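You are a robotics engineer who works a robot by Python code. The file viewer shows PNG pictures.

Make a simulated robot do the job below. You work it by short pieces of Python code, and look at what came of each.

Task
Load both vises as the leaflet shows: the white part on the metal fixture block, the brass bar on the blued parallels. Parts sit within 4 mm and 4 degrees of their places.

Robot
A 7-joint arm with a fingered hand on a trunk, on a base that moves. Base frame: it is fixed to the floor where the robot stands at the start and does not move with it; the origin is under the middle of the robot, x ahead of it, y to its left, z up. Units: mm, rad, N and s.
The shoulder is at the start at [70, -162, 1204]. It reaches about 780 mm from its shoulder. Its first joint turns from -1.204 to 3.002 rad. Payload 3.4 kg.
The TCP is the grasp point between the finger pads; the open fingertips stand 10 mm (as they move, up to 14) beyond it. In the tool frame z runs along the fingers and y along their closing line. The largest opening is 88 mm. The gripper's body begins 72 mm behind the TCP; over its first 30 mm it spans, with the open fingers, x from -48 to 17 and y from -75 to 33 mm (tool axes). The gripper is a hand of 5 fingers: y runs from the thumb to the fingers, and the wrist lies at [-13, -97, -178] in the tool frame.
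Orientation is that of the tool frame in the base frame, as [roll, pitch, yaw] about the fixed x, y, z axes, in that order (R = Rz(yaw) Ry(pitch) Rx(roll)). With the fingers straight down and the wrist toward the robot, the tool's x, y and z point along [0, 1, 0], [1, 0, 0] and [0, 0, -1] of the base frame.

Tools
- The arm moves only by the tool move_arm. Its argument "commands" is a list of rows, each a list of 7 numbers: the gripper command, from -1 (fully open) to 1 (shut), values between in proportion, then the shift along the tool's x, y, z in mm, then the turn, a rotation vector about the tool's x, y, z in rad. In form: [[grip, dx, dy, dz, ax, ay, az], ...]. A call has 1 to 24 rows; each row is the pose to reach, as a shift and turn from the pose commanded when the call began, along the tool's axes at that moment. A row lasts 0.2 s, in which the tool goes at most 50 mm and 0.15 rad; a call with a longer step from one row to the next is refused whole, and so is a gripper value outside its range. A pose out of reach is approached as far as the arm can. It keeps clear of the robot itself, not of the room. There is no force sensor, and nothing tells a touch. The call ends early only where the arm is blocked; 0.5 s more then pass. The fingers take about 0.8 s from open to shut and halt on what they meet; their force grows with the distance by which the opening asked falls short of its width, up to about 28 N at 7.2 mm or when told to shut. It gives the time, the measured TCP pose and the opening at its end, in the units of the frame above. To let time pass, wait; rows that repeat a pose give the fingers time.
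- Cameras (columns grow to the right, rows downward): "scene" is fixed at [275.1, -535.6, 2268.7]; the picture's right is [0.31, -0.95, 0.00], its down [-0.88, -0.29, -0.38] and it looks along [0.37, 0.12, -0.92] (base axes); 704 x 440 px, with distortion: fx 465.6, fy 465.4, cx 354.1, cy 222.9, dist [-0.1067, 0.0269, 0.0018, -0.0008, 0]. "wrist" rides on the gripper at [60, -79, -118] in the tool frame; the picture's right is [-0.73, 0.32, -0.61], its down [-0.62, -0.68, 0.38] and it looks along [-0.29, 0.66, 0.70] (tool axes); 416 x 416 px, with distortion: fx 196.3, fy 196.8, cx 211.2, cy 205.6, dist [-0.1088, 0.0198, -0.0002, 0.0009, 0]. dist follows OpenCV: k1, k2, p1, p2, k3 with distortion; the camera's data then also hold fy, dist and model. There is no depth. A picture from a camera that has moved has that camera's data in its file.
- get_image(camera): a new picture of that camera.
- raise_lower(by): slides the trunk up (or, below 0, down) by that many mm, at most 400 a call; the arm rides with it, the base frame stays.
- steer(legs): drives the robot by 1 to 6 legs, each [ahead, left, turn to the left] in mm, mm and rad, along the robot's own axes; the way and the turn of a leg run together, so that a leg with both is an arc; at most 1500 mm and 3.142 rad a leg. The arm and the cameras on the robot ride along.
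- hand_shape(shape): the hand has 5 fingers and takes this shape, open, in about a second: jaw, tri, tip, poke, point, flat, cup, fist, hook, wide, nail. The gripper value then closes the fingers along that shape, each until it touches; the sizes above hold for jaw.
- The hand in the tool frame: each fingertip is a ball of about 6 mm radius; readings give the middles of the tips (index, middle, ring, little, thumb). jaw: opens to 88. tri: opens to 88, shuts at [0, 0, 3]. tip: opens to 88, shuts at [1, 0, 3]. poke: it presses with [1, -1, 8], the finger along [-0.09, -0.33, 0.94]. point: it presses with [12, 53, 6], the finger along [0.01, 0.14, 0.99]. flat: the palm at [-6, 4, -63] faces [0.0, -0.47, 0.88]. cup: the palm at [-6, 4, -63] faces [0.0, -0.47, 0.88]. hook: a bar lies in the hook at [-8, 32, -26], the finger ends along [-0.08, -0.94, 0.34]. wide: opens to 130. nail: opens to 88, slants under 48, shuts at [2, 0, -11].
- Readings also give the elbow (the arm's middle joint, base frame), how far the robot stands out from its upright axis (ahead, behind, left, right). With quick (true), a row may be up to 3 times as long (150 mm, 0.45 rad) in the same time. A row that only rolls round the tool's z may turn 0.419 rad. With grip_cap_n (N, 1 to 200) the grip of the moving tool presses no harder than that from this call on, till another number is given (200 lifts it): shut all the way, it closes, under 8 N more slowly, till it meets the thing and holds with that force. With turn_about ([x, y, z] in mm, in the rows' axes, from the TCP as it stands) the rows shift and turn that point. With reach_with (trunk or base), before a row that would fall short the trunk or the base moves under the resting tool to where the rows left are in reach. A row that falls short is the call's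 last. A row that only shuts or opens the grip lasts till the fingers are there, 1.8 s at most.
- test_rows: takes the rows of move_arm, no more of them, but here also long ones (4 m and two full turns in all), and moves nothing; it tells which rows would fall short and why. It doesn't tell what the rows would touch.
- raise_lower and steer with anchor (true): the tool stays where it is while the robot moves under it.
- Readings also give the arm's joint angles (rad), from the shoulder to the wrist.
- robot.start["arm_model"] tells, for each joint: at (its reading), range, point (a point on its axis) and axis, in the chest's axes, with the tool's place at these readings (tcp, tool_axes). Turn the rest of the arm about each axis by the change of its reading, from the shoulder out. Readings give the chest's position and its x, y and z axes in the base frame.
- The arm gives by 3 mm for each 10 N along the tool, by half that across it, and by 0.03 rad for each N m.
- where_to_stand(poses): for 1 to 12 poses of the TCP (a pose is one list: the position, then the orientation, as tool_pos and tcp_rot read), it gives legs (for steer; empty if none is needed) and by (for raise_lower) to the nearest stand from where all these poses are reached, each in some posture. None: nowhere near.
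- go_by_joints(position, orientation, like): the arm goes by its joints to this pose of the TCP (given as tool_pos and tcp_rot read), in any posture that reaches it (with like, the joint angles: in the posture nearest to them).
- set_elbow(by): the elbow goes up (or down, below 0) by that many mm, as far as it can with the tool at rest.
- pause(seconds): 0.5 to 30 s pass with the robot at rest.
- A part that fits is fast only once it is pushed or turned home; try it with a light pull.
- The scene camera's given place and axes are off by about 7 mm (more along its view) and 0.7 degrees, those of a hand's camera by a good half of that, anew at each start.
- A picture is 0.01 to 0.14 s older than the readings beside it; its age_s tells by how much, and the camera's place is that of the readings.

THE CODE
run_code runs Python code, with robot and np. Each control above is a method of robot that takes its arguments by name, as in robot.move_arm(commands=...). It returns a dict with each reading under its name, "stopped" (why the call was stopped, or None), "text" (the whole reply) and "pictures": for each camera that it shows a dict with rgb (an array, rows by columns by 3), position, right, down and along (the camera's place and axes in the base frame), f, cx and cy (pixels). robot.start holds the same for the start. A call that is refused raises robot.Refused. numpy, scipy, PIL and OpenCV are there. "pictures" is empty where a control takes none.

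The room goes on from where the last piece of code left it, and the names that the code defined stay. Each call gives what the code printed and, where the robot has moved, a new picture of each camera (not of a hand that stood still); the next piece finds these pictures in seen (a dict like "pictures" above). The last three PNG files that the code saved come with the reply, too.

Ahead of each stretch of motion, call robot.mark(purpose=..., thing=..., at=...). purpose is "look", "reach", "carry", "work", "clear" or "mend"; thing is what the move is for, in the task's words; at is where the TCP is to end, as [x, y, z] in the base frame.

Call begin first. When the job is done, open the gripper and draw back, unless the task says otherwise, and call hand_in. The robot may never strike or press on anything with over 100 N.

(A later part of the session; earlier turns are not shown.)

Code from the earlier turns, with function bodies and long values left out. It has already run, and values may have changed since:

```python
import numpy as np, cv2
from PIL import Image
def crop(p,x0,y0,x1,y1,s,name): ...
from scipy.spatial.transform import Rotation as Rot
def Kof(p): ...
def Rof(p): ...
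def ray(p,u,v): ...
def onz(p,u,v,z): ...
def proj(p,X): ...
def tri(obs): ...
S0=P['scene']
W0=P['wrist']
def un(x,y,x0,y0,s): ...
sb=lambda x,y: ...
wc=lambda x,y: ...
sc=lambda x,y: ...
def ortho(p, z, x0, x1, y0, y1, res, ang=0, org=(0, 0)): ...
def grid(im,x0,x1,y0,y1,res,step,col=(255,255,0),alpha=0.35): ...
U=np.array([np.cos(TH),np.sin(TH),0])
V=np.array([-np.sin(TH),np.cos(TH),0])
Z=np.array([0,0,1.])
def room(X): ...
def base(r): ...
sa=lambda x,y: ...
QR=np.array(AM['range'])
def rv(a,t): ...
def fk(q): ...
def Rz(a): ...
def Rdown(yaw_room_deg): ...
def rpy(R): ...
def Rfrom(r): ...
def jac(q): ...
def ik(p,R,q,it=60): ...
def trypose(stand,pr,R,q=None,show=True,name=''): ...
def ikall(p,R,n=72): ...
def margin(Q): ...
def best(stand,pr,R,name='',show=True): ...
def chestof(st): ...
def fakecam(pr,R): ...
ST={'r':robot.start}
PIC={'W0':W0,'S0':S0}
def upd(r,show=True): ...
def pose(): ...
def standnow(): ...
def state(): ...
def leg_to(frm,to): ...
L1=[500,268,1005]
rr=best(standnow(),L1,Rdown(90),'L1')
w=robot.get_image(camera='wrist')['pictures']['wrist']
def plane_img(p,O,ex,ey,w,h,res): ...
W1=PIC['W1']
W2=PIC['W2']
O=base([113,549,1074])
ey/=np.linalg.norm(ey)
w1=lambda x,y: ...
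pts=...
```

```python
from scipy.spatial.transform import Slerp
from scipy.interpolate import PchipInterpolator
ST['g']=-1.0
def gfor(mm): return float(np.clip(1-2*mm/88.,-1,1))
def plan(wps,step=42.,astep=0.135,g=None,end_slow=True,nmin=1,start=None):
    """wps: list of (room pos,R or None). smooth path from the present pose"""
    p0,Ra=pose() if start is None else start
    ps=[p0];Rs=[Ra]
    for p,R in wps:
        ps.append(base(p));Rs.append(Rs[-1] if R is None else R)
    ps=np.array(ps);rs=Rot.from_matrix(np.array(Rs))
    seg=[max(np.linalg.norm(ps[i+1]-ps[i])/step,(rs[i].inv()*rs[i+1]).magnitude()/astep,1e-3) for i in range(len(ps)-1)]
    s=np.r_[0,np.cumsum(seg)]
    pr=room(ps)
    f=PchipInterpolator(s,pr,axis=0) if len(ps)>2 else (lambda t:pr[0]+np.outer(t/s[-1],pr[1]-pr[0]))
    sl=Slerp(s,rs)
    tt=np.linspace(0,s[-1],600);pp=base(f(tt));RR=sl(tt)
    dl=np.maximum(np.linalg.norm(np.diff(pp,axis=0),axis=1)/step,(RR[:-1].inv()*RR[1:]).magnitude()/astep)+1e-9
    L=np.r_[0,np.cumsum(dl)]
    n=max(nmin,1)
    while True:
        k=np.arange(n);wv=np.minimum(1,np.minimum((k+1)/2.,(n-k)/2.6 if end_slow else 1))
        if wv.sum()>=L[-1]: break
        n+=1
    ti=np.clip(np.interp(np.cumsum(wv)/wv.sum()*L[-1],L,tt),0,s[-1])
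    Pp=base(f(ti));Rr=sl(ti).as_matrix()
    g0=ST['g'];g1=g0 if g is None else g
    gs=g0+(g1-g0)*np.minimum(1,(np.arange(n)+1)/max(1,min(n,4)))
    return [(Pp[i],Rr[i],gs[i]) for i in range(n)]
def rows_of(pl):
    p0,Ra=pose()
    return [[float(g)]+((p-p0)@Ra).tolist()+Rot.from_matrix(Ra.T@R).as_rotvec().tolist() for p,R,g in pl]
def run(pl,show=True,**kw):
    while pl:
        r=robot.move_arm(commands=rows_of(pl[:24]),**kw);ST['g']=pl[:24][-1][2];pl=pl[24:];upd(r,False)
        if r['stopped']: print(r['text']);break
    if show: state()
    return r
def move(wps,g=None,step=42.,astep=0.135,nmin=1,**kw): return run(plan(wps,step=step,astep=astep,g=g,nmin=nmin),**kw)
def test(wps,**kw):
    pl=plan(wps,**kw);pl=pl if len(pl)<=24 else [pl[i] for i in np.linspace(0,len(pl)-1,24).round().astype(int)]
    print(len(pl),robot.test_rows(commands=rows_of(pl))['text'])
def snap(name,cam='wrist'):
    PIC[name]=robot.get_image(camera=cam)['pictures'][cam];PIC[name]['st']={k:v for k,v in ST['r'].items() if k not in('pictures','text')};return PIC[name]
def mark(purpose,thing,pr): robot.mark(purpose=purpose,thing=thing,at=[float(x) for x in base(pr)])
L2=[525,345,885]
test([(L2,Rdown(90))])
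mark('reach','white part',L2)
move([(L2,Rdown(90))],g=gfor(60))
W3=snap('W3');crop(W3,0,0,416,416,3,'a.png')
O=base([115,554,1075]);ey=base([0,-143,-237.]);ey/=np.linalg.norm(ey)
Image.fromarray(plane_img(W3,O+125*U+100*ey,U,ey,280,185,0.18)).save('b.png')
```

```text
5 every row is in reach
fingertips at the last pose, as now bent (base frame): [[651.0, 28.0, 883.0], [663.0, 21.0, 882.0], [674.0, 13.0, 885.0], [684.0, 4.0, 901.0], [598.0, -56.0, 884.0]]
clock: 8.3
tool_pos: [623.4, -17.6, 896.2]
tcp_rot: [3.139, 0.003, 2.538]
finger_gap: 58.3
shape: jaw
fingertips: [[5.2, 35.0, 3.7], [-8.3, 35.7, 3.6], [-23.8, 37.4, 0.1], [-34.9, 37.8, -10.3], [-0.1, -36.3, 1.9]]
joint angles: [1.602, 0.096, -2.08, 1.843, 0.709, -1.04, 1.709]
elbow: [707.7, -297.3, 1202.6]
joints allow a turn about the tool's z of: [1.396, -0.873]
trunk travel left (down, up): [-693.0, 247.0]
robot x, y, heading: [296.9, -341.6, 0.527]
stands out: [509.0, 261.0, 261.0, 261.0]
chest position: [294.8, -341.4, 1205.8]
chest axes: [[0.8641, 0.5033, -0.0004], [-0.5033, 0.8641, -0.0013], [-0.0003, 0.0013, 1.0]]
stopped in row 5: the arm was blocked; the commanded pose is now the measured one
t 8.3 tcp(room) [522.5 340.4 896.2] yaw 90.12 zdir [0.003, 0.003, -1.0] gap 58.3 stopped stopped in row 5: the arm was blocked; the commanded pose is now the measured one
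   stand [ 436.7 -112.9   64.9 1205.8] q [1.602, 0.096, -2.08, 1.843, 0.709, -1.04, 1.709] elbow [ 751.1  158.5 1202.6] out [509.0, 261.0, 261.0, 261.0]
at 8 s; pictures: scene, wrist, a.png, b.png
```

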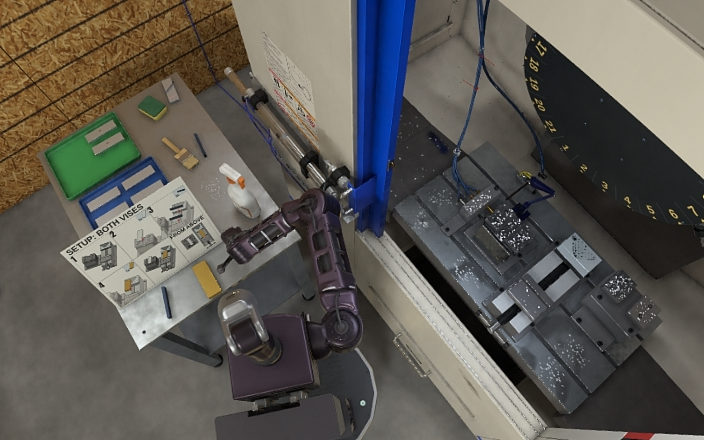

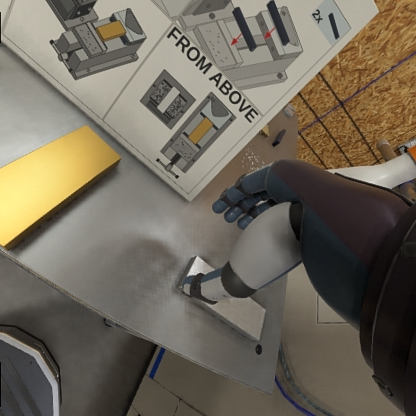

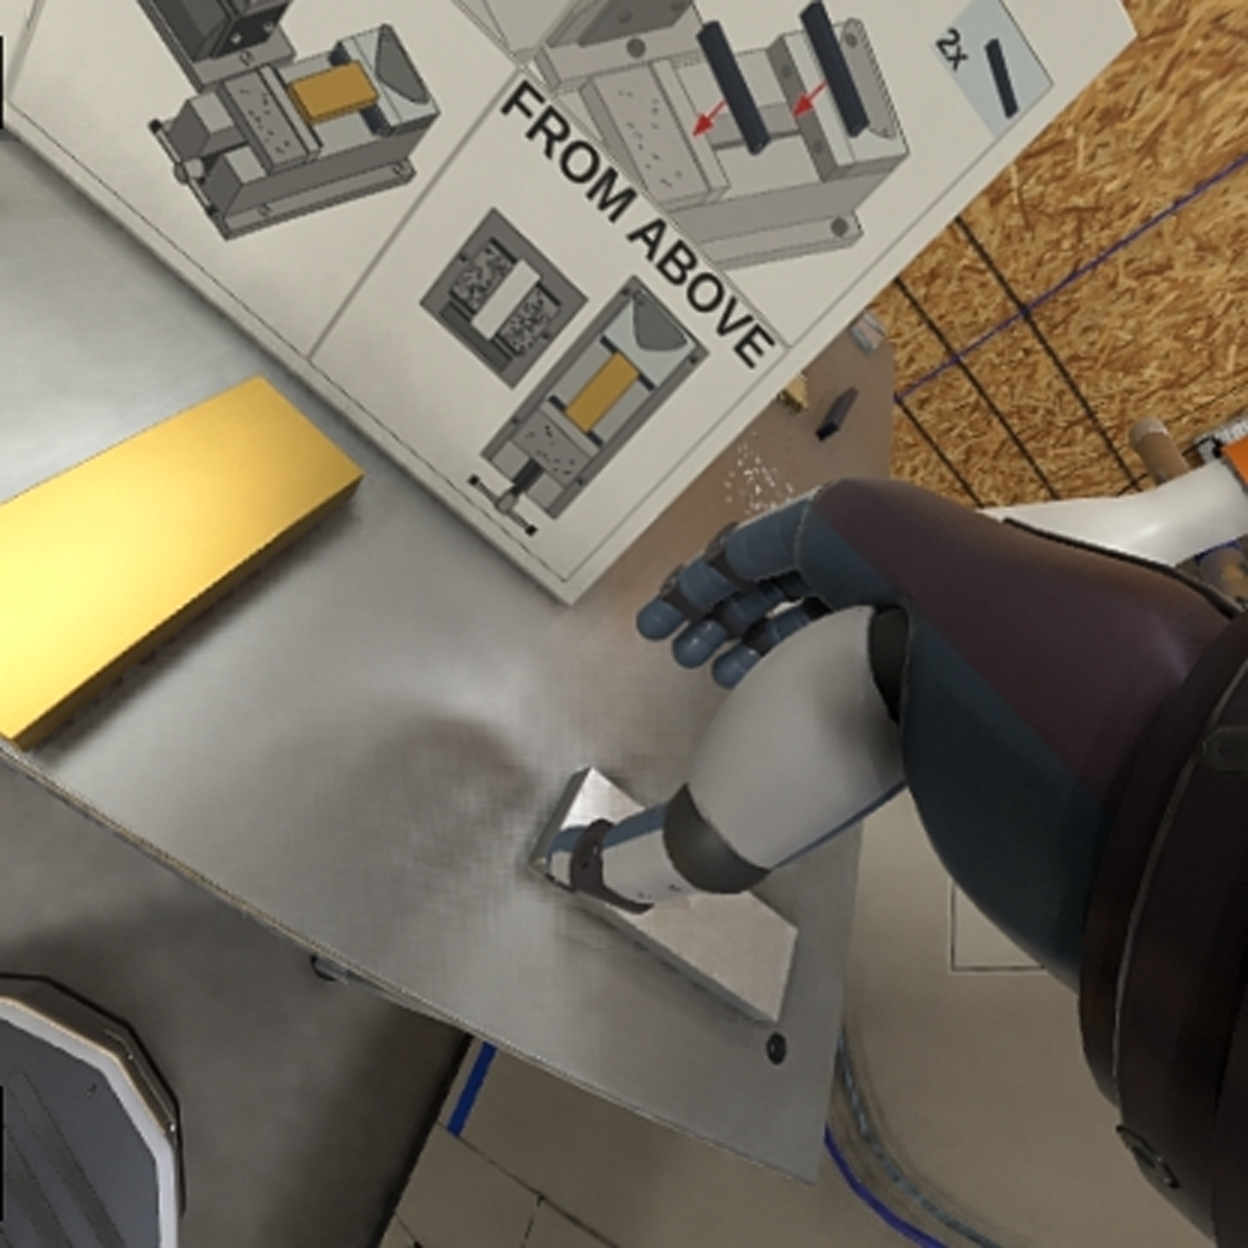

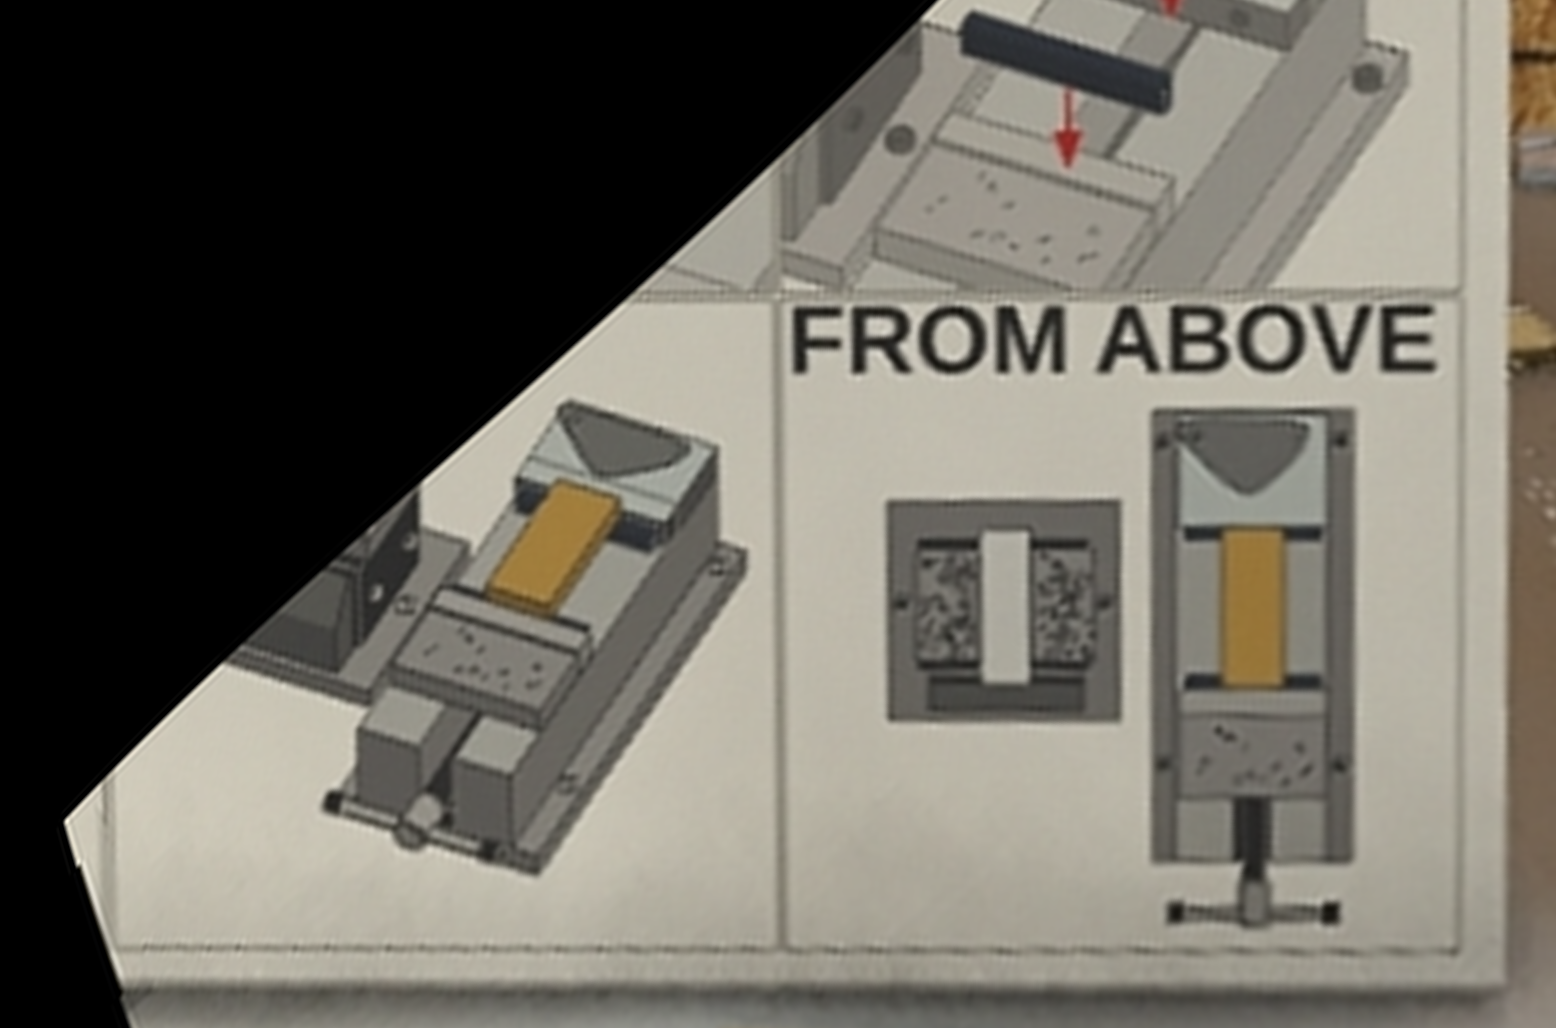

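```python
PIC['S3']=seen['scene']
S3=PIC['S3']
a=cv2.resize(np.asarray(S3['rgb'])[140:280,260:400],None,fx=6,fy=6,interpolation=cv2.INTER_CUBIC)
b=cv2.resize(np.asarray(S0['rgb'])[140:280,260:400],None,fx=6,fy=6,interpolation=cv2.INTER_CUBIC)
Image.fromarray(np.hstack([a,b])).save('a.png')
crop(W1,230,110,416,416,4,'b.png')
print(proj(S0,ST['r']['elbow']))
for u in (780,800,820,840,860,885):
    o,d=ray(S0,*sa(850,500));o=room(o);d=room(d);print(u,o+d*(u-o[0])/d[0])
crop(W0,230,50,416,240,6,'c.png')
```

```text
[[318.  207.8]]
780 [ 780.   100.6 1310. ]
800 [ 800.   131.5 1233. ]
820 [ 820.   162.4 1156. ]
840 [ 840.   193.2 1079. ]
860 [ 860.   224.1 1001.9]
885 [885.  262.7 905.7]
at 8 s; pictures: a.png, b.png, c.png
```

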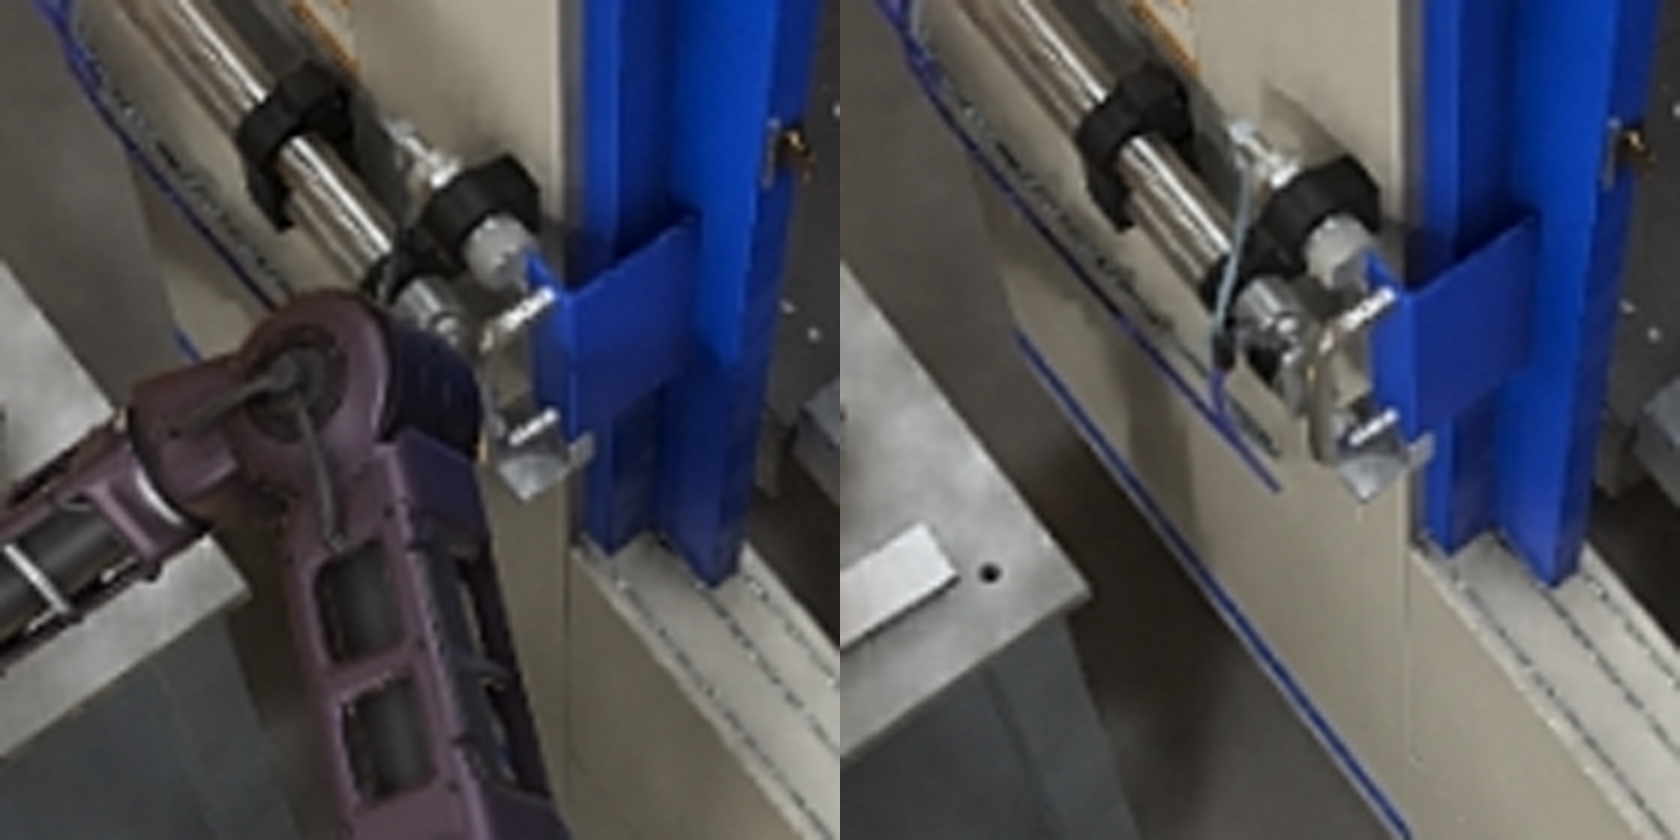

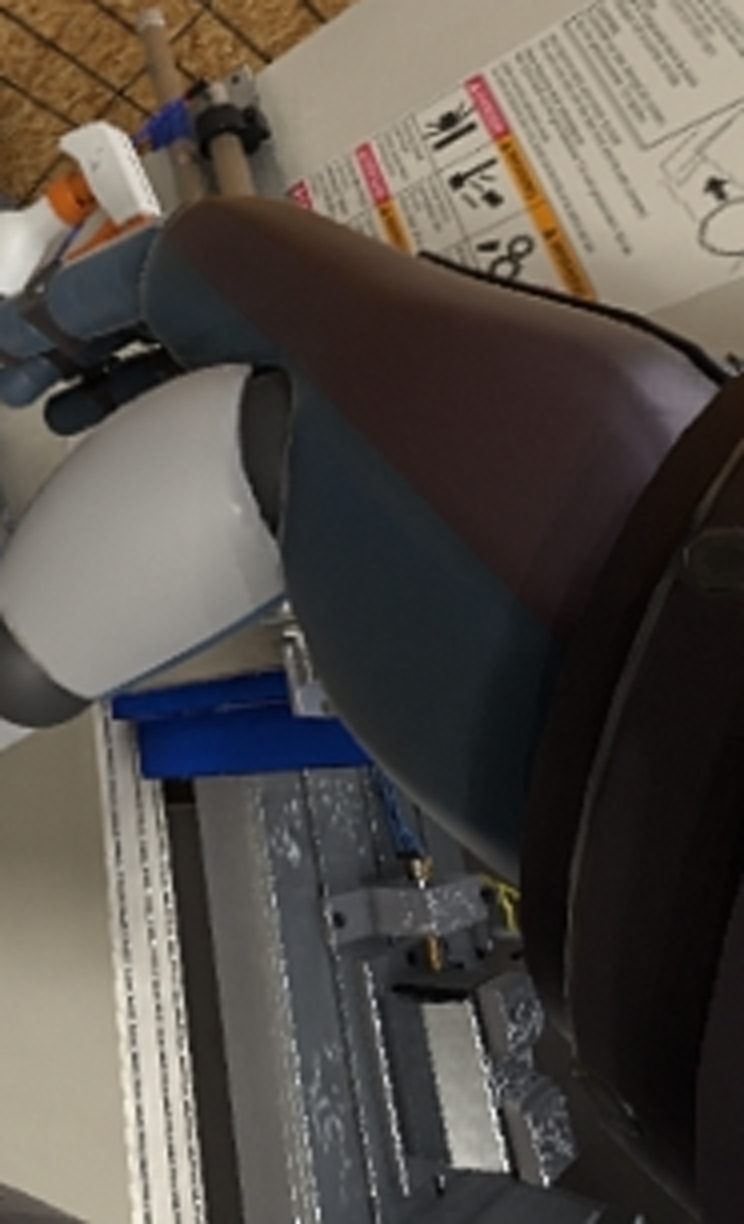

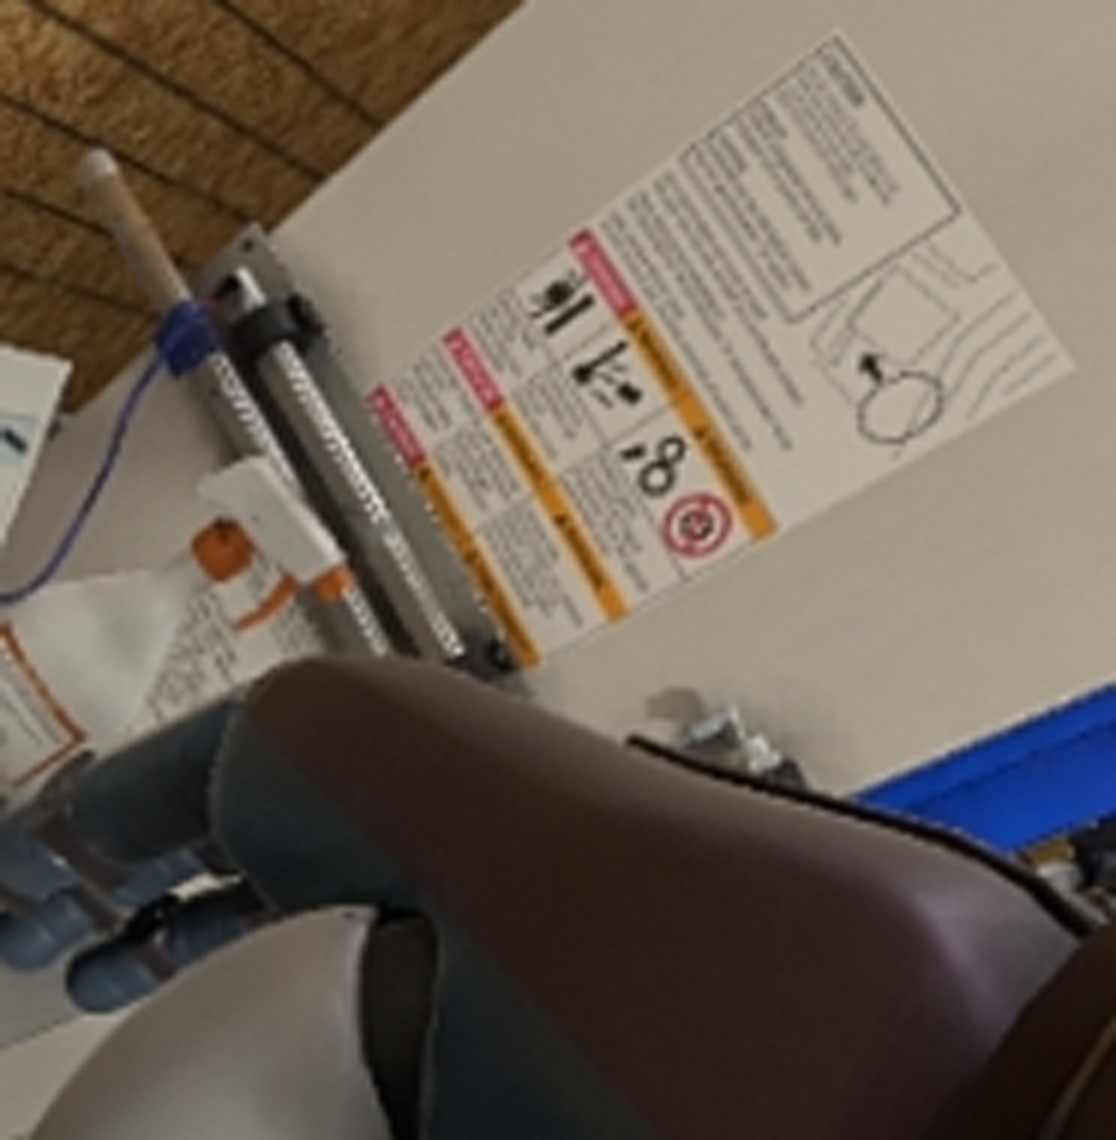

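```python
for k,o in {'block':[(S0,347.5,223.3),(W1,303.7,288.7)],'top':[(S0,326.7,160.8),(W0,350,168.3)],'bluefoot':[(S0,260+(1555-840)/6,140+587/6),(W1,230+142/4,110+778/4)],'bluefoot2':[(S0,260+(1452-840)/6,140+555/6),(W1,230+112/4,110+720/4)],
 'manifoldbolt':[(S0,*sc(230,398)),(W1,230+339/4,110+918/4)],'brassfit':[(S0,*sc(408,326)),(W1,230+437/4,110+968/4)],'fixbaseNL':[(S0,*sc(297,407)),(W1,230+366/4,110+963/4)],'fixbaseNR':[(S0,*sc(445,578)),(W1,230+408/4,110+1190/4)]}.items():
    X,e=tri(o);print(k,room(X),e)
def simik(q,st,pr,R,it=8,gain=0.0):
    C,Rc=chestof(st);p=(base(pr)-C)@Rc;R=Rc.T@R;q=np.array(q,float)
    mid=QR.mean(1);half=(QR[:,1]-QR[:,0])/2
    for k in range(it):
        pp,RR,J,pt=jac(q);e=np.r_[p-pp,200*Rot.from_matrix(R@RR.T).as_rotvec()]
        Jp=J.T@np.linalg.inv(J@J.T+4*np.eye(6))
        dq=Jp@e-(np.eye(7)-Jp@J)@(gain*((q-mid)/half)**3)*(k==0)
        q=np.clip(q+dq,QR[:,0],QR[:,1])
    pp,RR,J,pt=jac(q)
    return q,np.linalg.norm(p-pp),room(C+pt@Rc.T)
def simpath(q,seq,n=12,gain=0.0,show=True):
    out=[]
    for (s0,p0,Ra),(s1,p1,Rb) in zip(seq[:-1],seq[1:]):
        sl=Slerp([0,1],Rot.from_matrix([Ra,Rb]))
        for t in np.linspace(0,1,n+1)[1:]:
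            q,e,pt=simik(q,np.array(s0)*(1-t)+np.array(s1)*t,np.array(p0)*(1-t)+np.array(p1)*t,sl(t).as_matrix(),gain=gain);out.append((q,e,pt))
        if show: print('   ->',np.array(p1),'err %.1f m %.2f'%(e,margin(q)),np.round(q,2).tolist(),'elbow',pt[3],'sh',pt[1])
    return q,out
qa=[2.175,-0.023,-2.164,2.218,0.969,-0.923,2.091]
for gain in (0,0.02,0.05):
    simpath(qa,[(standnow(),[501.6,268.5,1005.1],Rdown(90)),(standnow(),[522.5,340.4,896.2],Rdown(90))],gain=gain)
qn=ST['r']['joint angles'];pn=room(pose()[0])
for st in [(330,-120,65,1205),(300,-110,65,1205),(280,-110,60,1205),(300,-110,75,1205),(300,-110,65,1260)]:
    print(st);simpath(qn,[(standnow(),pn,Rdown(90)),(st,pn,Rdown(90)),(st,[608,338,836],Rdown(88))])
```

```text
block [ 828.2  144.4 1023.7] [3.4, 3.4]
top [ 851.1  263.6 1193.7] [3.0, 3.0]
bluefoot [933.5 112.  807.2] [3.7, 3.7]
bluefoot2 [898.8 161.9 807.8] [3.8, 3.8]
manifoldbolt [1106.   -18.2  883.4] [2.6, 2.6]
brassfit [1249.5  -72.4  907.3] [6.9, 6.9]
fixbaseNL [1142.9  -59.2  884.3] [0.4, 0.4]
fixbaseNR [1140.8 -234.3  885.3] [2.9, 2.9]
   -> [522.5 340.4 896.2] err 0.0 m 0.20 [1.84, -0.08, -2.37, 1.84, 0.73, -0.8, 2.04] elbow [ 698.2  173.9 1267.6] sh [ 612.5 -117.8 1205.8]
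   -> [522.5 340.4 896.2] err 0.0 m 0.26 [1.79, -0.04, -2.31, 1.84, 0.73, -0.85, 1.96] elbow [ 711.2  172.1 1255.2] sh [ 612.5 -117.8 1205.8]
   -> [522.5 340.4 896.2] err 0.0 m 0.33 [1.73, 0.01, -2.23, 1.84, 0.73, -0.92, 1.87] elbow [ 726.2  169.  1237.9] sh [ 612.5 -117.8 1205.8]
(330, -120, 65, 1205)
   -> [522.5 340.4 896.2] err 0.0 m 0.40 [1.66, 0.36, -2.17, 1.84, 0.7, -0.82, 1.55] elbow [ 710.   108.6 1216. ] sh [ 505.8 -124.7 1205. ]
   -> [608 338 836] err 0.0 m 0.32 [1.54, 0.49, -2.24, 1.67, 0.59, -0.61, 1.49] elbow [ 739.4   77.9 1179.6] sh [ 505.8 -124.7 1205. ]
(300, -110, 65, 1205)
   -> [522.5 340.4 896.2] err 0.0 m 0.36 [1.68, 0.44, -2.2, 1.87, 0.69, -0.77, 1.52] elbow [ 699.3   99.9 1220.2] sh [ 475.8 -114.7 1205. ]
   -> [608 338 836] err 0.0 m 0.30 [1.56, 0.56, -2.27, 1.66, 0.59, -0.54, 1.45] elbow [ 723.2   71.2 1184. ] sh [ 475.8 -114.7 1205. ]
(280, -110, 60, 1205)
   -> [522.5 340.4 896.2] err 0.0 m 0.36 [1.68, 0.37, -2.2, 1.78, 0.75, -0.69, 1.43] elbow [ 680.4   82.1 1221.6] sh [ 454.7 -130.  1205. ]
   -> [608 338 836] err 0.0 m 0.28 [1.56, 0.46, -2.28, 1.55, 0.69, -0.46, 1.34] elbow [ 699.7   59.2 1184.7] sh [ 454.7 -130.  1205. ]
(300, -110, 75, 1205)
   -> [522.5 340.4 896.2] err 0.0 m 0.31 [1.71, 0.68, -2.25, 2.0, 0.6, -0.82, 1.59] elbow [ 710.4  116.  1222.2] sh [ 473.9  -84.1 1205. ]
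   -> [608 338 836] err 0.0 m 0.25 [1.58, 0.8, -2.31, 1.79, 0.47, -0.59, 1.54] elbow [ 734.4   83.7 1188.6] sh [ 473.9  -84.1 1205. ]
(300, -110, 65, 1260)
   -> [522.5 340.4 896.2] err 0.0 m 0.34 [1.54, 0.41, -2.22, 1.76, 0.54, -0.73, 1.59] elbow [ 691.4  106.9 1234.8] sh [ 475.8 -114.7 1260. ]
   -> [608 338 836] err 0.0 m 0.30 [1.42, 0.5, -2.27, 1.51, 0.44, -0.49, 1.54] elbow [ 710.1   79.2 1198.8] sh [ 475.8 -114.7 1260. ]
at 8 s; pictures: none, as the robot has not moved
```

```python
W0['st']={k:v for k,v in robot.start.items() if k not in('pictures','text')}
W1['st']=dict(tool_pos=[410.0,-94.4,1188.4],tcp_rot=[-3.141,-0.002,2.099],fingertips=robot.start['fingertips'])
# nominal mount from the pictures
def mount(p):
    Rt=Rfrom(p['st']['tcp_rot']);return (p['position']-np.array(p['st']['tool_pos']))@Rt,Rt.T@Rof(p)
for k in('W0','W1','W3'):
    t,R=mount(PIC[k]);print(k,t,np.round(R.T,4).tolist())
MT=np.mean([mount(PIC[k])[0] for k in('W0','W1','W3')],0);MR=Rot.from_matrix([mount(PIC[k])[1] for k in('W0','W1','W3')]).mean().as_matrix()
def toolcam(dt=np.zeros(3),dr=np.zeros(3)):
    d=dict(W0);R=MR@Rot.from_rotvec(dr).as_matrix();d['position']=MT+MR@dt;d['right'],d['down'],d['along']=R.T;return d
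def zoom(p,x0,y0,x1,y1,s,pts=None,lines=None,gamma=1.0,circ=None):
    im=np.asarray(p['rgb'])[y0:y1,x0:x1]
    if gamma!=1: im=(255*(im/255.)**gamma).astype(np.uint8)
    im=cv2.resize(im,None,fx=s,fy=s,interpolation=cv2.INTER_CUBIC).copy()
    f=lambda q:(int(round(((q[0]-x0+0.5)*s-0.5)*16)),int(round(((q[1]-y0+0.5)*s-0.5)*16)))
    if pts is not None:
        for q in pts: cv2.circle(im,f(q),32,(255,0,0),-1,cv2.LINE_AA,4)
    if circ is not None:
        for q,r in circ: cv2.circle(im,f(q),int(r*s*16),(255,255,0),1,cv2.LINE_AA,4)
    for i,l in enumerate(lines or []):
        col=(255,0,0)
        if isinstance(l,tuple): l,col=l
        cv2.polylines(im,[np.array([f(q) for q in l],np.int32)],False,col,1,cv2.LINE_AA,4)
    return im
def save(im,n): Image.fromarray(im).save(n)
def ballout(cam,c,r=6):
    d=c-cam['position'];D=np.linalg.norm(d);d=d/D;a=np.cross(d,[0,0,1]);a/=np.linalg.norm(a);b=np.cross(d,a)
    t=np.linspace(0,2*np.pi,40);return proj(cam,c+r*(np.outer(np.cos(t),a)+np.outer(np.sin(t),b)))
tc=toolcam()
ims=[]
for p in (W0,W3):
    ft=np.array(p['st']['fingertips'])
    ims.append(zoom(p,165,175,275,330,7,pts=proj(tc,ft),lines=[ballout(tc,c) for c in ft],gamma=0.7))
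save(np.hstack(ims),'a.png')
```

```text
W0 [  59.8  -78.8 -119.8] [[-0.7255, 0.3232, -0.6076], [-0.6236, -0.6821, 0.3818], [-0.291, 0.6559, 0.6965]]
W1 [  59.1  -78.1 -118.3] [[-0.7246, 0.3233, -0.6087], [-0.6244, -0.6817, 0.3814], [-0.2916, 0.6564, 0.6958]]
W3 [  58.1  -78.7 -119.3] [[-0.7271, 0.3243, -0.6052], [-0.6225, -0.6832, 0.3818], [-0.2896, 0.6543, 0.6986]]
at 8 s; pictures: a.png
```

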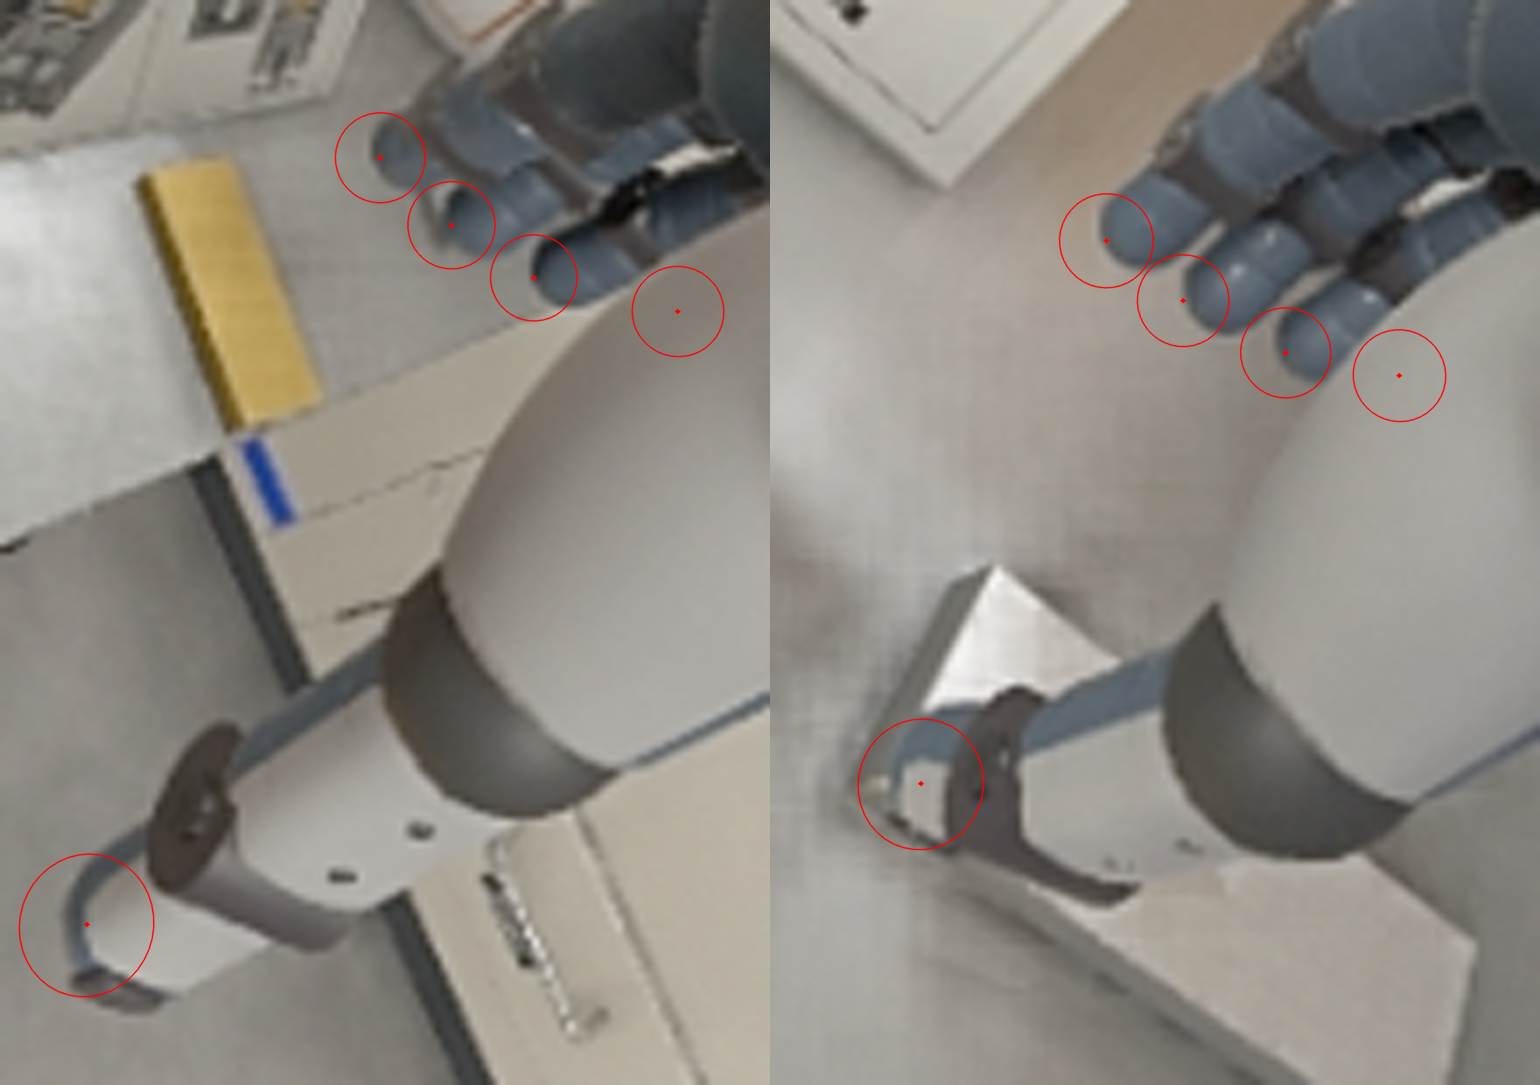

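```python
HM=np.zeros((416,416),np.uint8)
cv2.fillPoly(HM,[np.array([[208,195],[235,170],[268,155],[300,155],[345,170],[416,195],[416,416],[360,416],[355,335],[315,305],[297,268],[255,300],[215,318],[180,324],[168,305],[180,275],[215,258],[228,240],[208,215]],np.int32)],255)
cv2.fillPoly(HM,[np.array([[160,416],[168,390],[200,388],[260,416]],np.int32)],255)
HM[:,:4]=255;HM[:3]=255;HM[-3:]=255;HM[:,-3:]=255
def plane_maps(p,O,ex,ey,w,h,res,mask=True):
    xs=np.arange(0,w,res);ys=np.arange(0,h,res);Xg,Yg=np.meshgrid(xs,ys)
    X=(O+Xg[...,None]*ex+Yg[...,None]*ey).reshape(-1,3)
    uv=proj(p,X).reshape(Xg.shape+(2,)).astype(np.float32)
    cc=((X-p['position'])@Rof(p)).reshape(Xg.shape+(3,))
    bad=(cc[...,2]<=0)|(np.hypot(cc[...,0],cc[...,1])>1.9*cc[...,2]);uv[bad]=-10
    g=cv2.cvtColor(np.asarray(p['rgb']),cv2.COLOR_RGB2GRAY)
    im=cv2.remap(g,uv[...,0],uv[...,1],cv2.INTER_CUBIC)
    m=(255-HM) if g.shape==(416,416) else np.full(g.shape,255,np.uint8)
    ok=cv2.remap(m,uv[...,0],uv[...,1],cv2.INTER_NEAREST)>0
    return im,ok
def match_plane(names,O,ex,ey,w,h,res,win=20,srch=14,blur=1.5,thr=0.85,maxc=80,cams=None):
    cams=cams or PIC
    M={k:plane_maps(cams[k],O,ex,ey,w,h,res) for k in names}
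    M={k:(cv2.GaussianBlur(a.astype(np.float32),(0,0),blur),cv2.erode(b.astype(np.uint8),np.ones((2*win+9,2*win+9),np.uint8),borderValue=0)>0) for k,(a,b) in M.items()}
    tracks=[];done=np.zeros(M[names[0]][1].shape,bool)
    for ref in names[:-1]:
        a,oa=M[ref];msk=(oa&~done).astype(np.uint8);done|=oa
        cs=cv2.goodFeaturesToTrack(a,maxc,0.05,win,mask=msk,blockSize=win//2*2+1)
        if cs is None: continue
        for x,y in cs[:,0].astype(int):
            T=a[y-win:y+win+1,x-win:x+win+1];tr={ref:proj(cams[ref],O+x*res*ex+y*res*ey)[0]}
            for k in names:
                if k==ref: continue
                b,ob=M[k]
                if not ob[y,x]: continue
                bp=cv2.copyMakeBorder(b,srch,srch,srch,srch,cv2.BORDER_REPLICATE)
                c=cv2.matchTemplate(bp[y-win:y+win+1+2*srch,x-win:x+win+1+2*srch],T,cv2.TM_CCOEFF_NORMED)
                j,i=np.unravel_index(np.argmax(c),c.shape)
                if c[j,i]<thr or min(i,j)==0 or max(i,j)==2*srch: continue
                di=0.5*(c[j,i-1]-c[j,i+1])/(c[j,i-1]-2*c[j,i]+c[j,i+1]);dj=0.5*(c[j-1,i]-c[j+1,i])/(c[j-1,i]-2*c[j,i]+c[j+1,i])
                tr[k]=proj(cams[k],O+(x+i+di-srch)*res*ex+(y+j+dj-srch)*res*ey)[0]
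            if len(tr)>1: tracks.append(tr)
    return tracks
TR=match_plane(['W2','W1','W0','W3'],O,U,ey,397,275,0.7,win=18,srch=14,blur=2.0)
print(len(TR),{k:sum(k in t for t in TR) for k in('W0','W1','W2','W3')})
for vw in (1727,):
    ims=[plane_maps(PIC[k],base([-200,vw,1600]),U,-Z,2400,1600,4)[0] for k in('W0','W1','W2','W3')]
    save(np.vstack([np.hstack(ims[:2]),np.hstack(ims[2:])]),'a.png')
TW=match_plane(['W2','W1','W0','W3'],base([-200,1727,1600]),U,-Z,2400,1600,4,win=14,srch=12,blur=1.2,thr=0.7,maxc=60)
print(len(TW),{k:sum(k in t for t in TW) for k in('W0','W1','W2','W3')})
ims=[plane_maps(PIC[k],base([885,900,1600]),-V,-Z,1700,1600,3)[0] for k in('W0','W1','W2','W3')]
save(np.vstack([np.hstack(ims[:2]),np.hstack(ims[2:])]),'b.png')
```

```text
117 {'W0': 103, 'W1': 117, 'W2': 80, 'W3': 36}
39 {'W0': 26, 'W1': 35, 'W2': 18, 'W3': 16}
at 8 s; pictures: a.png, b.png
```

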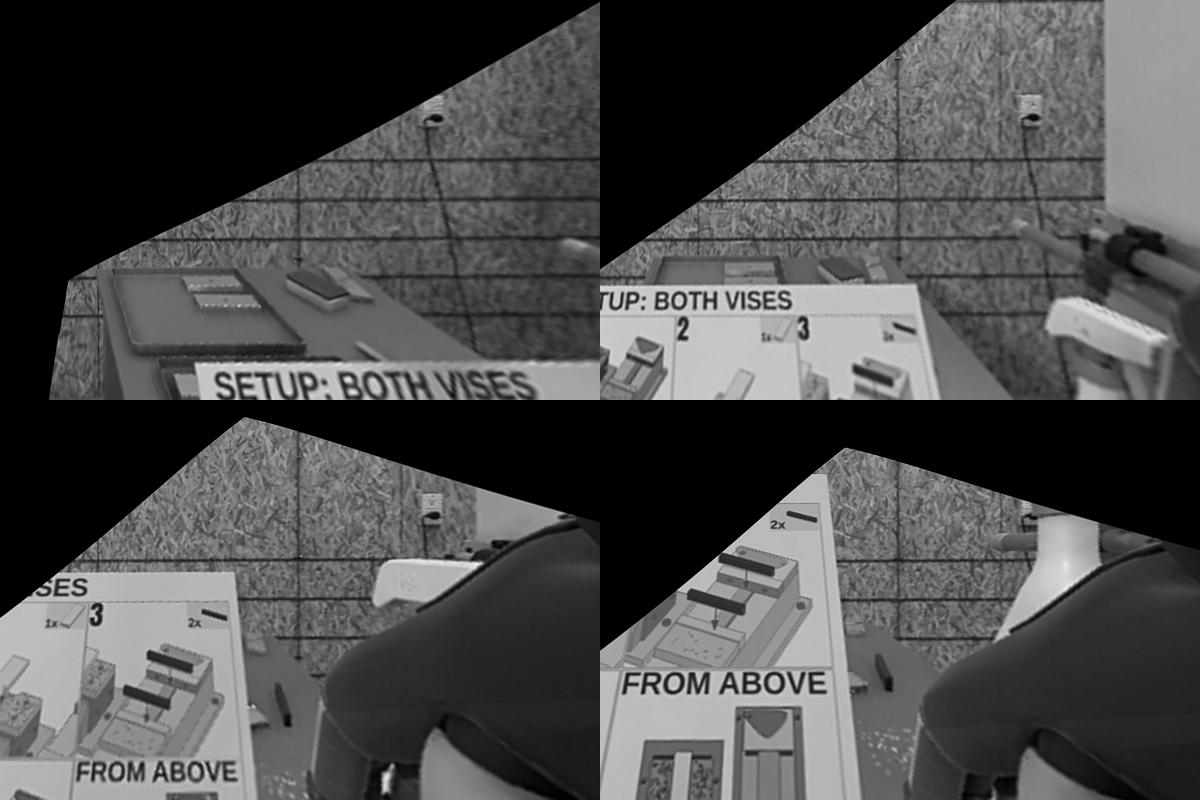

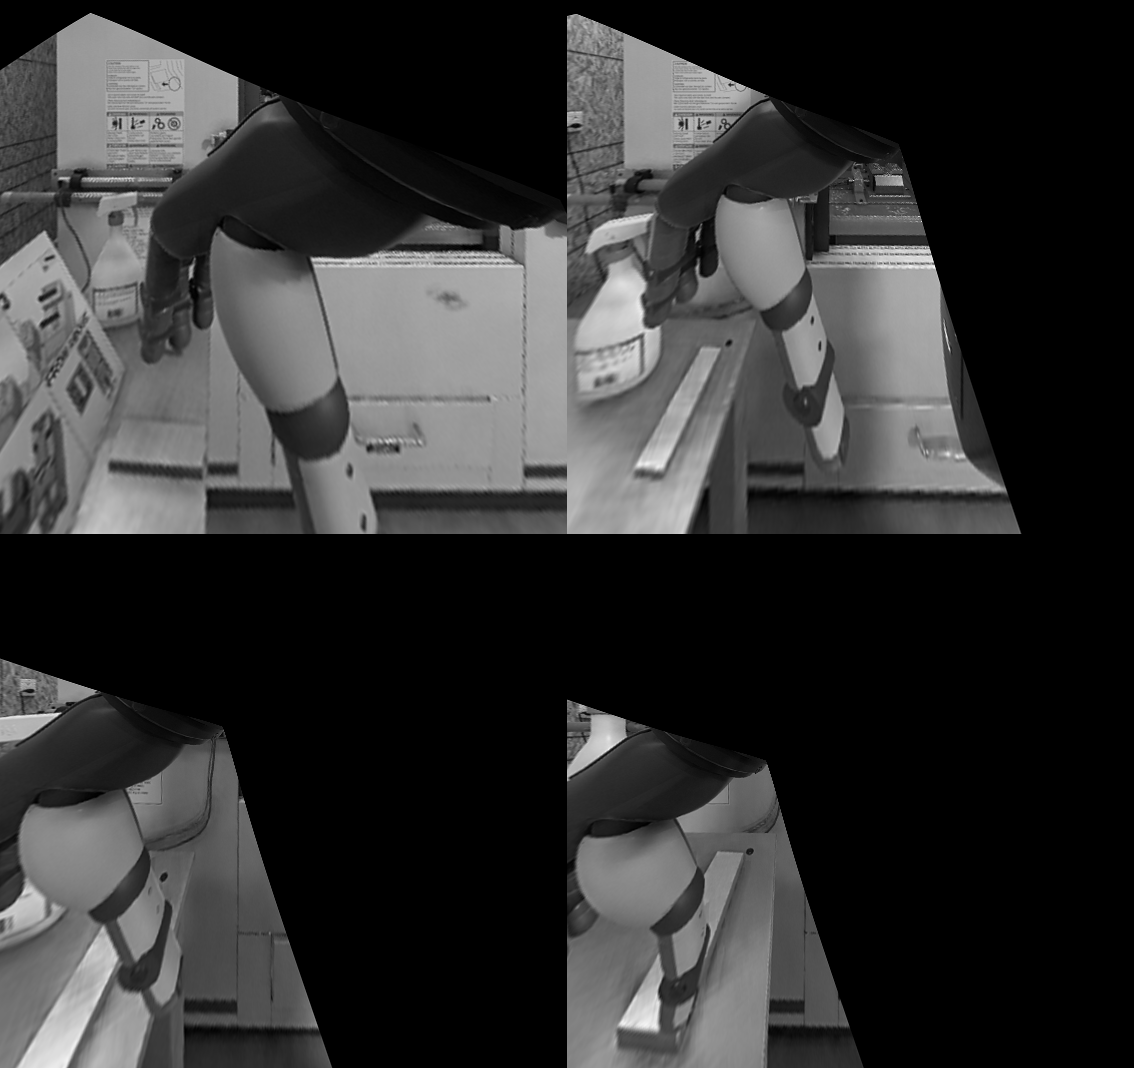

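```python
from scipy.sparse import lil_matrix
TL=match_plane(['W1','W0'],base([885,900,1600]),-V,-Z,700,600,1.5,win=16,srch=14,blur=2.0,thr=0.8,maxc=25)
print(len(TL))
def corr(p,he,dp=np.zeros(6)):
    d=dict(p);R0_=Rof(p);R=R0_@Rot.from_rotvec(he[3:]+dp[3:]).as_matrix()
    d['position']=np.array(p['position'])+R0_@he[:3]+dp[:3];d['right'],d['down'],d['along']=R.T;return d
def fastproj(pos,R,p,X):
    c=(X-pos)@R;x=c[:,0]/c[:,2];y=c[:,1]/c[:,2];r2=x*x+y*y
    k1,k2,p1,p2,k3=p['dist'];f=1+k1*r2+k2*r2*r2
    return np.stack([p['f']*(x*f+2*p1*x*y+p2*(r2+2*x*x))+p['cx'],p['fy']*(y*f+p1*(r2+2*y*y)+2*p2*x*y)+p['cy']],1)
def BA(tracks,tips=None,sp=0.6,sr=0.0015,spx=0.3,init=None):
    names=sorted({k for t in tracks for k in t});nv=len(names)
    X0=np.array([tri([(PIC[k],*uv) for k,uv in t.items()])[0] for t in tracks])
    idx={k:np.array([i for i,t in enumerate(tracks) if k in t]) for k in names}
    ob={k:np.array([t[k] for t in tracks if k in t]) for k in names}
    sc6=np.r_[np.ones(3),np.ones(3)*0.003]
    def cams(x):
        he=x[:6]*sc6;hs=x[6:12]*sc6
        return he,hs,{k:(corr(PIC[k],hs) if k[0]=='S' else corr(PIC[k],he,x[12+6*i:18+6*i]*sc6)) for i,k in enumerate(names)}
    nc=12+6*nv
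    def res(x,wts=None):
        he,hs,cs=cams(x);X=x[nc:].reshape(-1,3);out=[]
        for k in names:
            c=cs[k];out.append(((fastproj(c['position'],np.array([c['right'],c['down'],c['along']]).T,c,X[idx[k]])-ob[k])/spx).ravel())
        r=np.concatenate(out)
        if wts is not None: r=r*wts
        pr=[he[:3]/3,he[3:]/0.005,hs[:3]/7,hs[3:]/0.01,(x[12:nc].reshape(-1,6)*sc6/np.r_[[sp]*3,[sr]*3]).ravel()]
        if tips is not None: pr.append(((proj(toolcam(he[:3],he[3:]),tips[0])-tips[1])/tips[2]).ravel())
        return np.r_[r,np.concatenate(pr)]
    x=np.r_[np.zeros(nc),X0.ravel()];nobs=2*sum(len(v) for v in idx.values())
    pid=np.concatenate([np.repeat(idx[k],2) for k in names])
    wts=np.ones(nobs)
    for it in range(12):
        r0=res(x);e=np.repeat(np.linalg.norm(r0[:nobs].reshape(-1,2),axis=1),2)
        if it>1: wts=1/np.sqrt(1+(e/1.5)**2)
        r=res(x,wts);J=np.zeros((len(r),len(x)))
        for j in range(nc):
            y=x.copy();y[j]+=1e-3;J[:,j]=(res(y,wts)-r)/1e-3
        for a in range(3):
            y=x.copy();y[nc+a::3]+=1e-3;d=(res(y,wts)-r)/1e-3;J[np.arange(nobs),nc+3*pid+a]=d[:nobs]
        H=J.T@J+1e-7*np.eye(len(x));x=x-np.linalg.solve(H,J.T@r)
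    cov=np.linalg.inv(H);he,hs,cs=cams(x)
    print('median px',round(float(np.median(e)*spx),2),'he',np.round(he[:3],2).tolist(),np.round(he[3:],4).tolist(),'sd',np.round(np.sqrt(np.diag(cov)[:6])*sc6,4).tolist())
    print('scene',np.round(hs,4).tolist())
    return he,hs,cs,x[nc:].reshape(-1,3),x[12:nc].reshape(-1,6)*sc6
w3=wc
man=[{'W1':un(683,571,165,200,14),'W2':un(695,787,160,225,10),'W3':wc(777,1048)},
     {'W1':un(210,214,165,200,14),'W2':un(282,153,160,225,10),'W3':un(997-770,565,165,175,7)},
     {'W0':wc(363,758),'W1':w1(5,934)},
     {'W1':w1(620,924),'W2':wc(359,481),'W3':wc(259,376)},{'W1':w1(706,955),'W2':wc(422,541),'W3':wc(364,473)},
     {'W2':wc(516,955),'W3':wc(493,1046)},{'W2':wc(473,1061),'W3':wc(461,1136)}]
man=man[:5]
he,hs,cs,X,dp=BA(TR+TW+TL+man)
print(room(X[-5:]));print(np.round(dp,4))
tipsX=np.array(W3['st']['fingertips'])[:3];tipsU=np.array([un(1145-770,224,165,175,7),un(1227-770,291,165,175,7),un(1318-770,339,165,175,7)])
print(proj(toolcam(),tipsX)-tipsU,proj(toolcam(he[:3],he[3:]),tipsX)-tipsU)
```

```text
6
median px 0.04 he [0.11, 0.18, -0.14] [-0.0005, -0.006, -0.0006] sd [2.3288, 1.975, 2.43, 0.0027, 0.002, 0.0027]
scene [0.0, 0.0, 0.0, 0.0, 0.0, 0.0]
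[[680.4 308.  825.6]
 [547.9 358.8 834.9]
 [141.2 311.2 822.7]
 [374.4 395.9 839.9]
 [421.3 392.9 839.8]]
[[ 0.3  0.1 -0.2 -0.   0.   0. ]
 [-0.5 -0.3  0.2 -0.   0.   0. ]
 [ 0.8  0.4  0.  -0.  -0.  -0. ]
 [-0.5 -0.2 -0.1  0.   0.  -0. ]]
[[-5.6  2.3]
 [-6.3  1.3]
 [-4.7  1.9]] [[-4.5  2. ]
 [-5.3  1. ]
 [-3.7  1.6]]
at 8 s; pictures: none, as the robot has not moved
```

```python
TIPS=(tipsX,tipsU,1.2)
he,hs,cs,X,dp=BA(TR+TW+TL+man,tips=TIPS)
print(room(X[-5:]));HE=he
XL=X[:len(TR)];c=XL.mean(0);u_,s_,vt=np.linalg.svd(XL-c);n=vt[2];n=n if n[2]>0 else -n
print('leaf normal',np.round(room(n),4).tolist(),np.std((XL-c)@n))
lex=np.cross(Z,n);lex/=np.linalg.norm(lex);lex=lex if lex@U>0 else -lex;ley=np.cross(lex,n);ley=ley if ley[2]<0 else -ley
print(np.round(room(lex),4).tolist(),np.round(room(ley),4).tolist())
LO=O-((O-c)@n)*n
def leafv(p,x,y,w,h,res): return plane_img(p,LO+x*lex+y*ley,lex,ley,w,h,res)
a=np.hstack([leafv(cs['W2'],150,65,100,85,0.14),leafv(cs['W2'],135,155,100,85,0.14)])
b=np.hstack([leafv(cs['W1'],10,40,100,85,0.14),leafv(cs['W0'],10,40,100,85,0.14)])
save(np.vstack([a,b]),'a.png')
save(np.hstack([zoom(W1,310,330,385,416,10,gamma=0.7),zoom(S0,455,185,541,271,10,gamma=0.7)]),'b.png')
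save(leafv(cs['W3'],270,160,110,110,0.08),'c.png')
```

```text
median px 0.04 he [-3.65, 1.32, 1.89] [-0.0023, -0.0055, 0.0008] sd [0.7254, 0.8057, 1.9969, 0.0024, 0.0019, 0.0024]
scene [0.0, 0.0, 0.0, 0.0, 0.0, 0.0]
[[679.1 306.8 821.4]
 [546.8 357.9 830.7]
 [139.9 311.3 818.6]
 [373.3 395.4 835.6]
 [420.2 392.3 835.5]]
leaf normal [-0.0088, -0.865, 0.5016] 0.22158947744991608
[0.9999, -0.0102, 0.0] [-0.0051, -0.5016, -0.8651]
at 8 s; pictures: a.png, b.png, c.png
```

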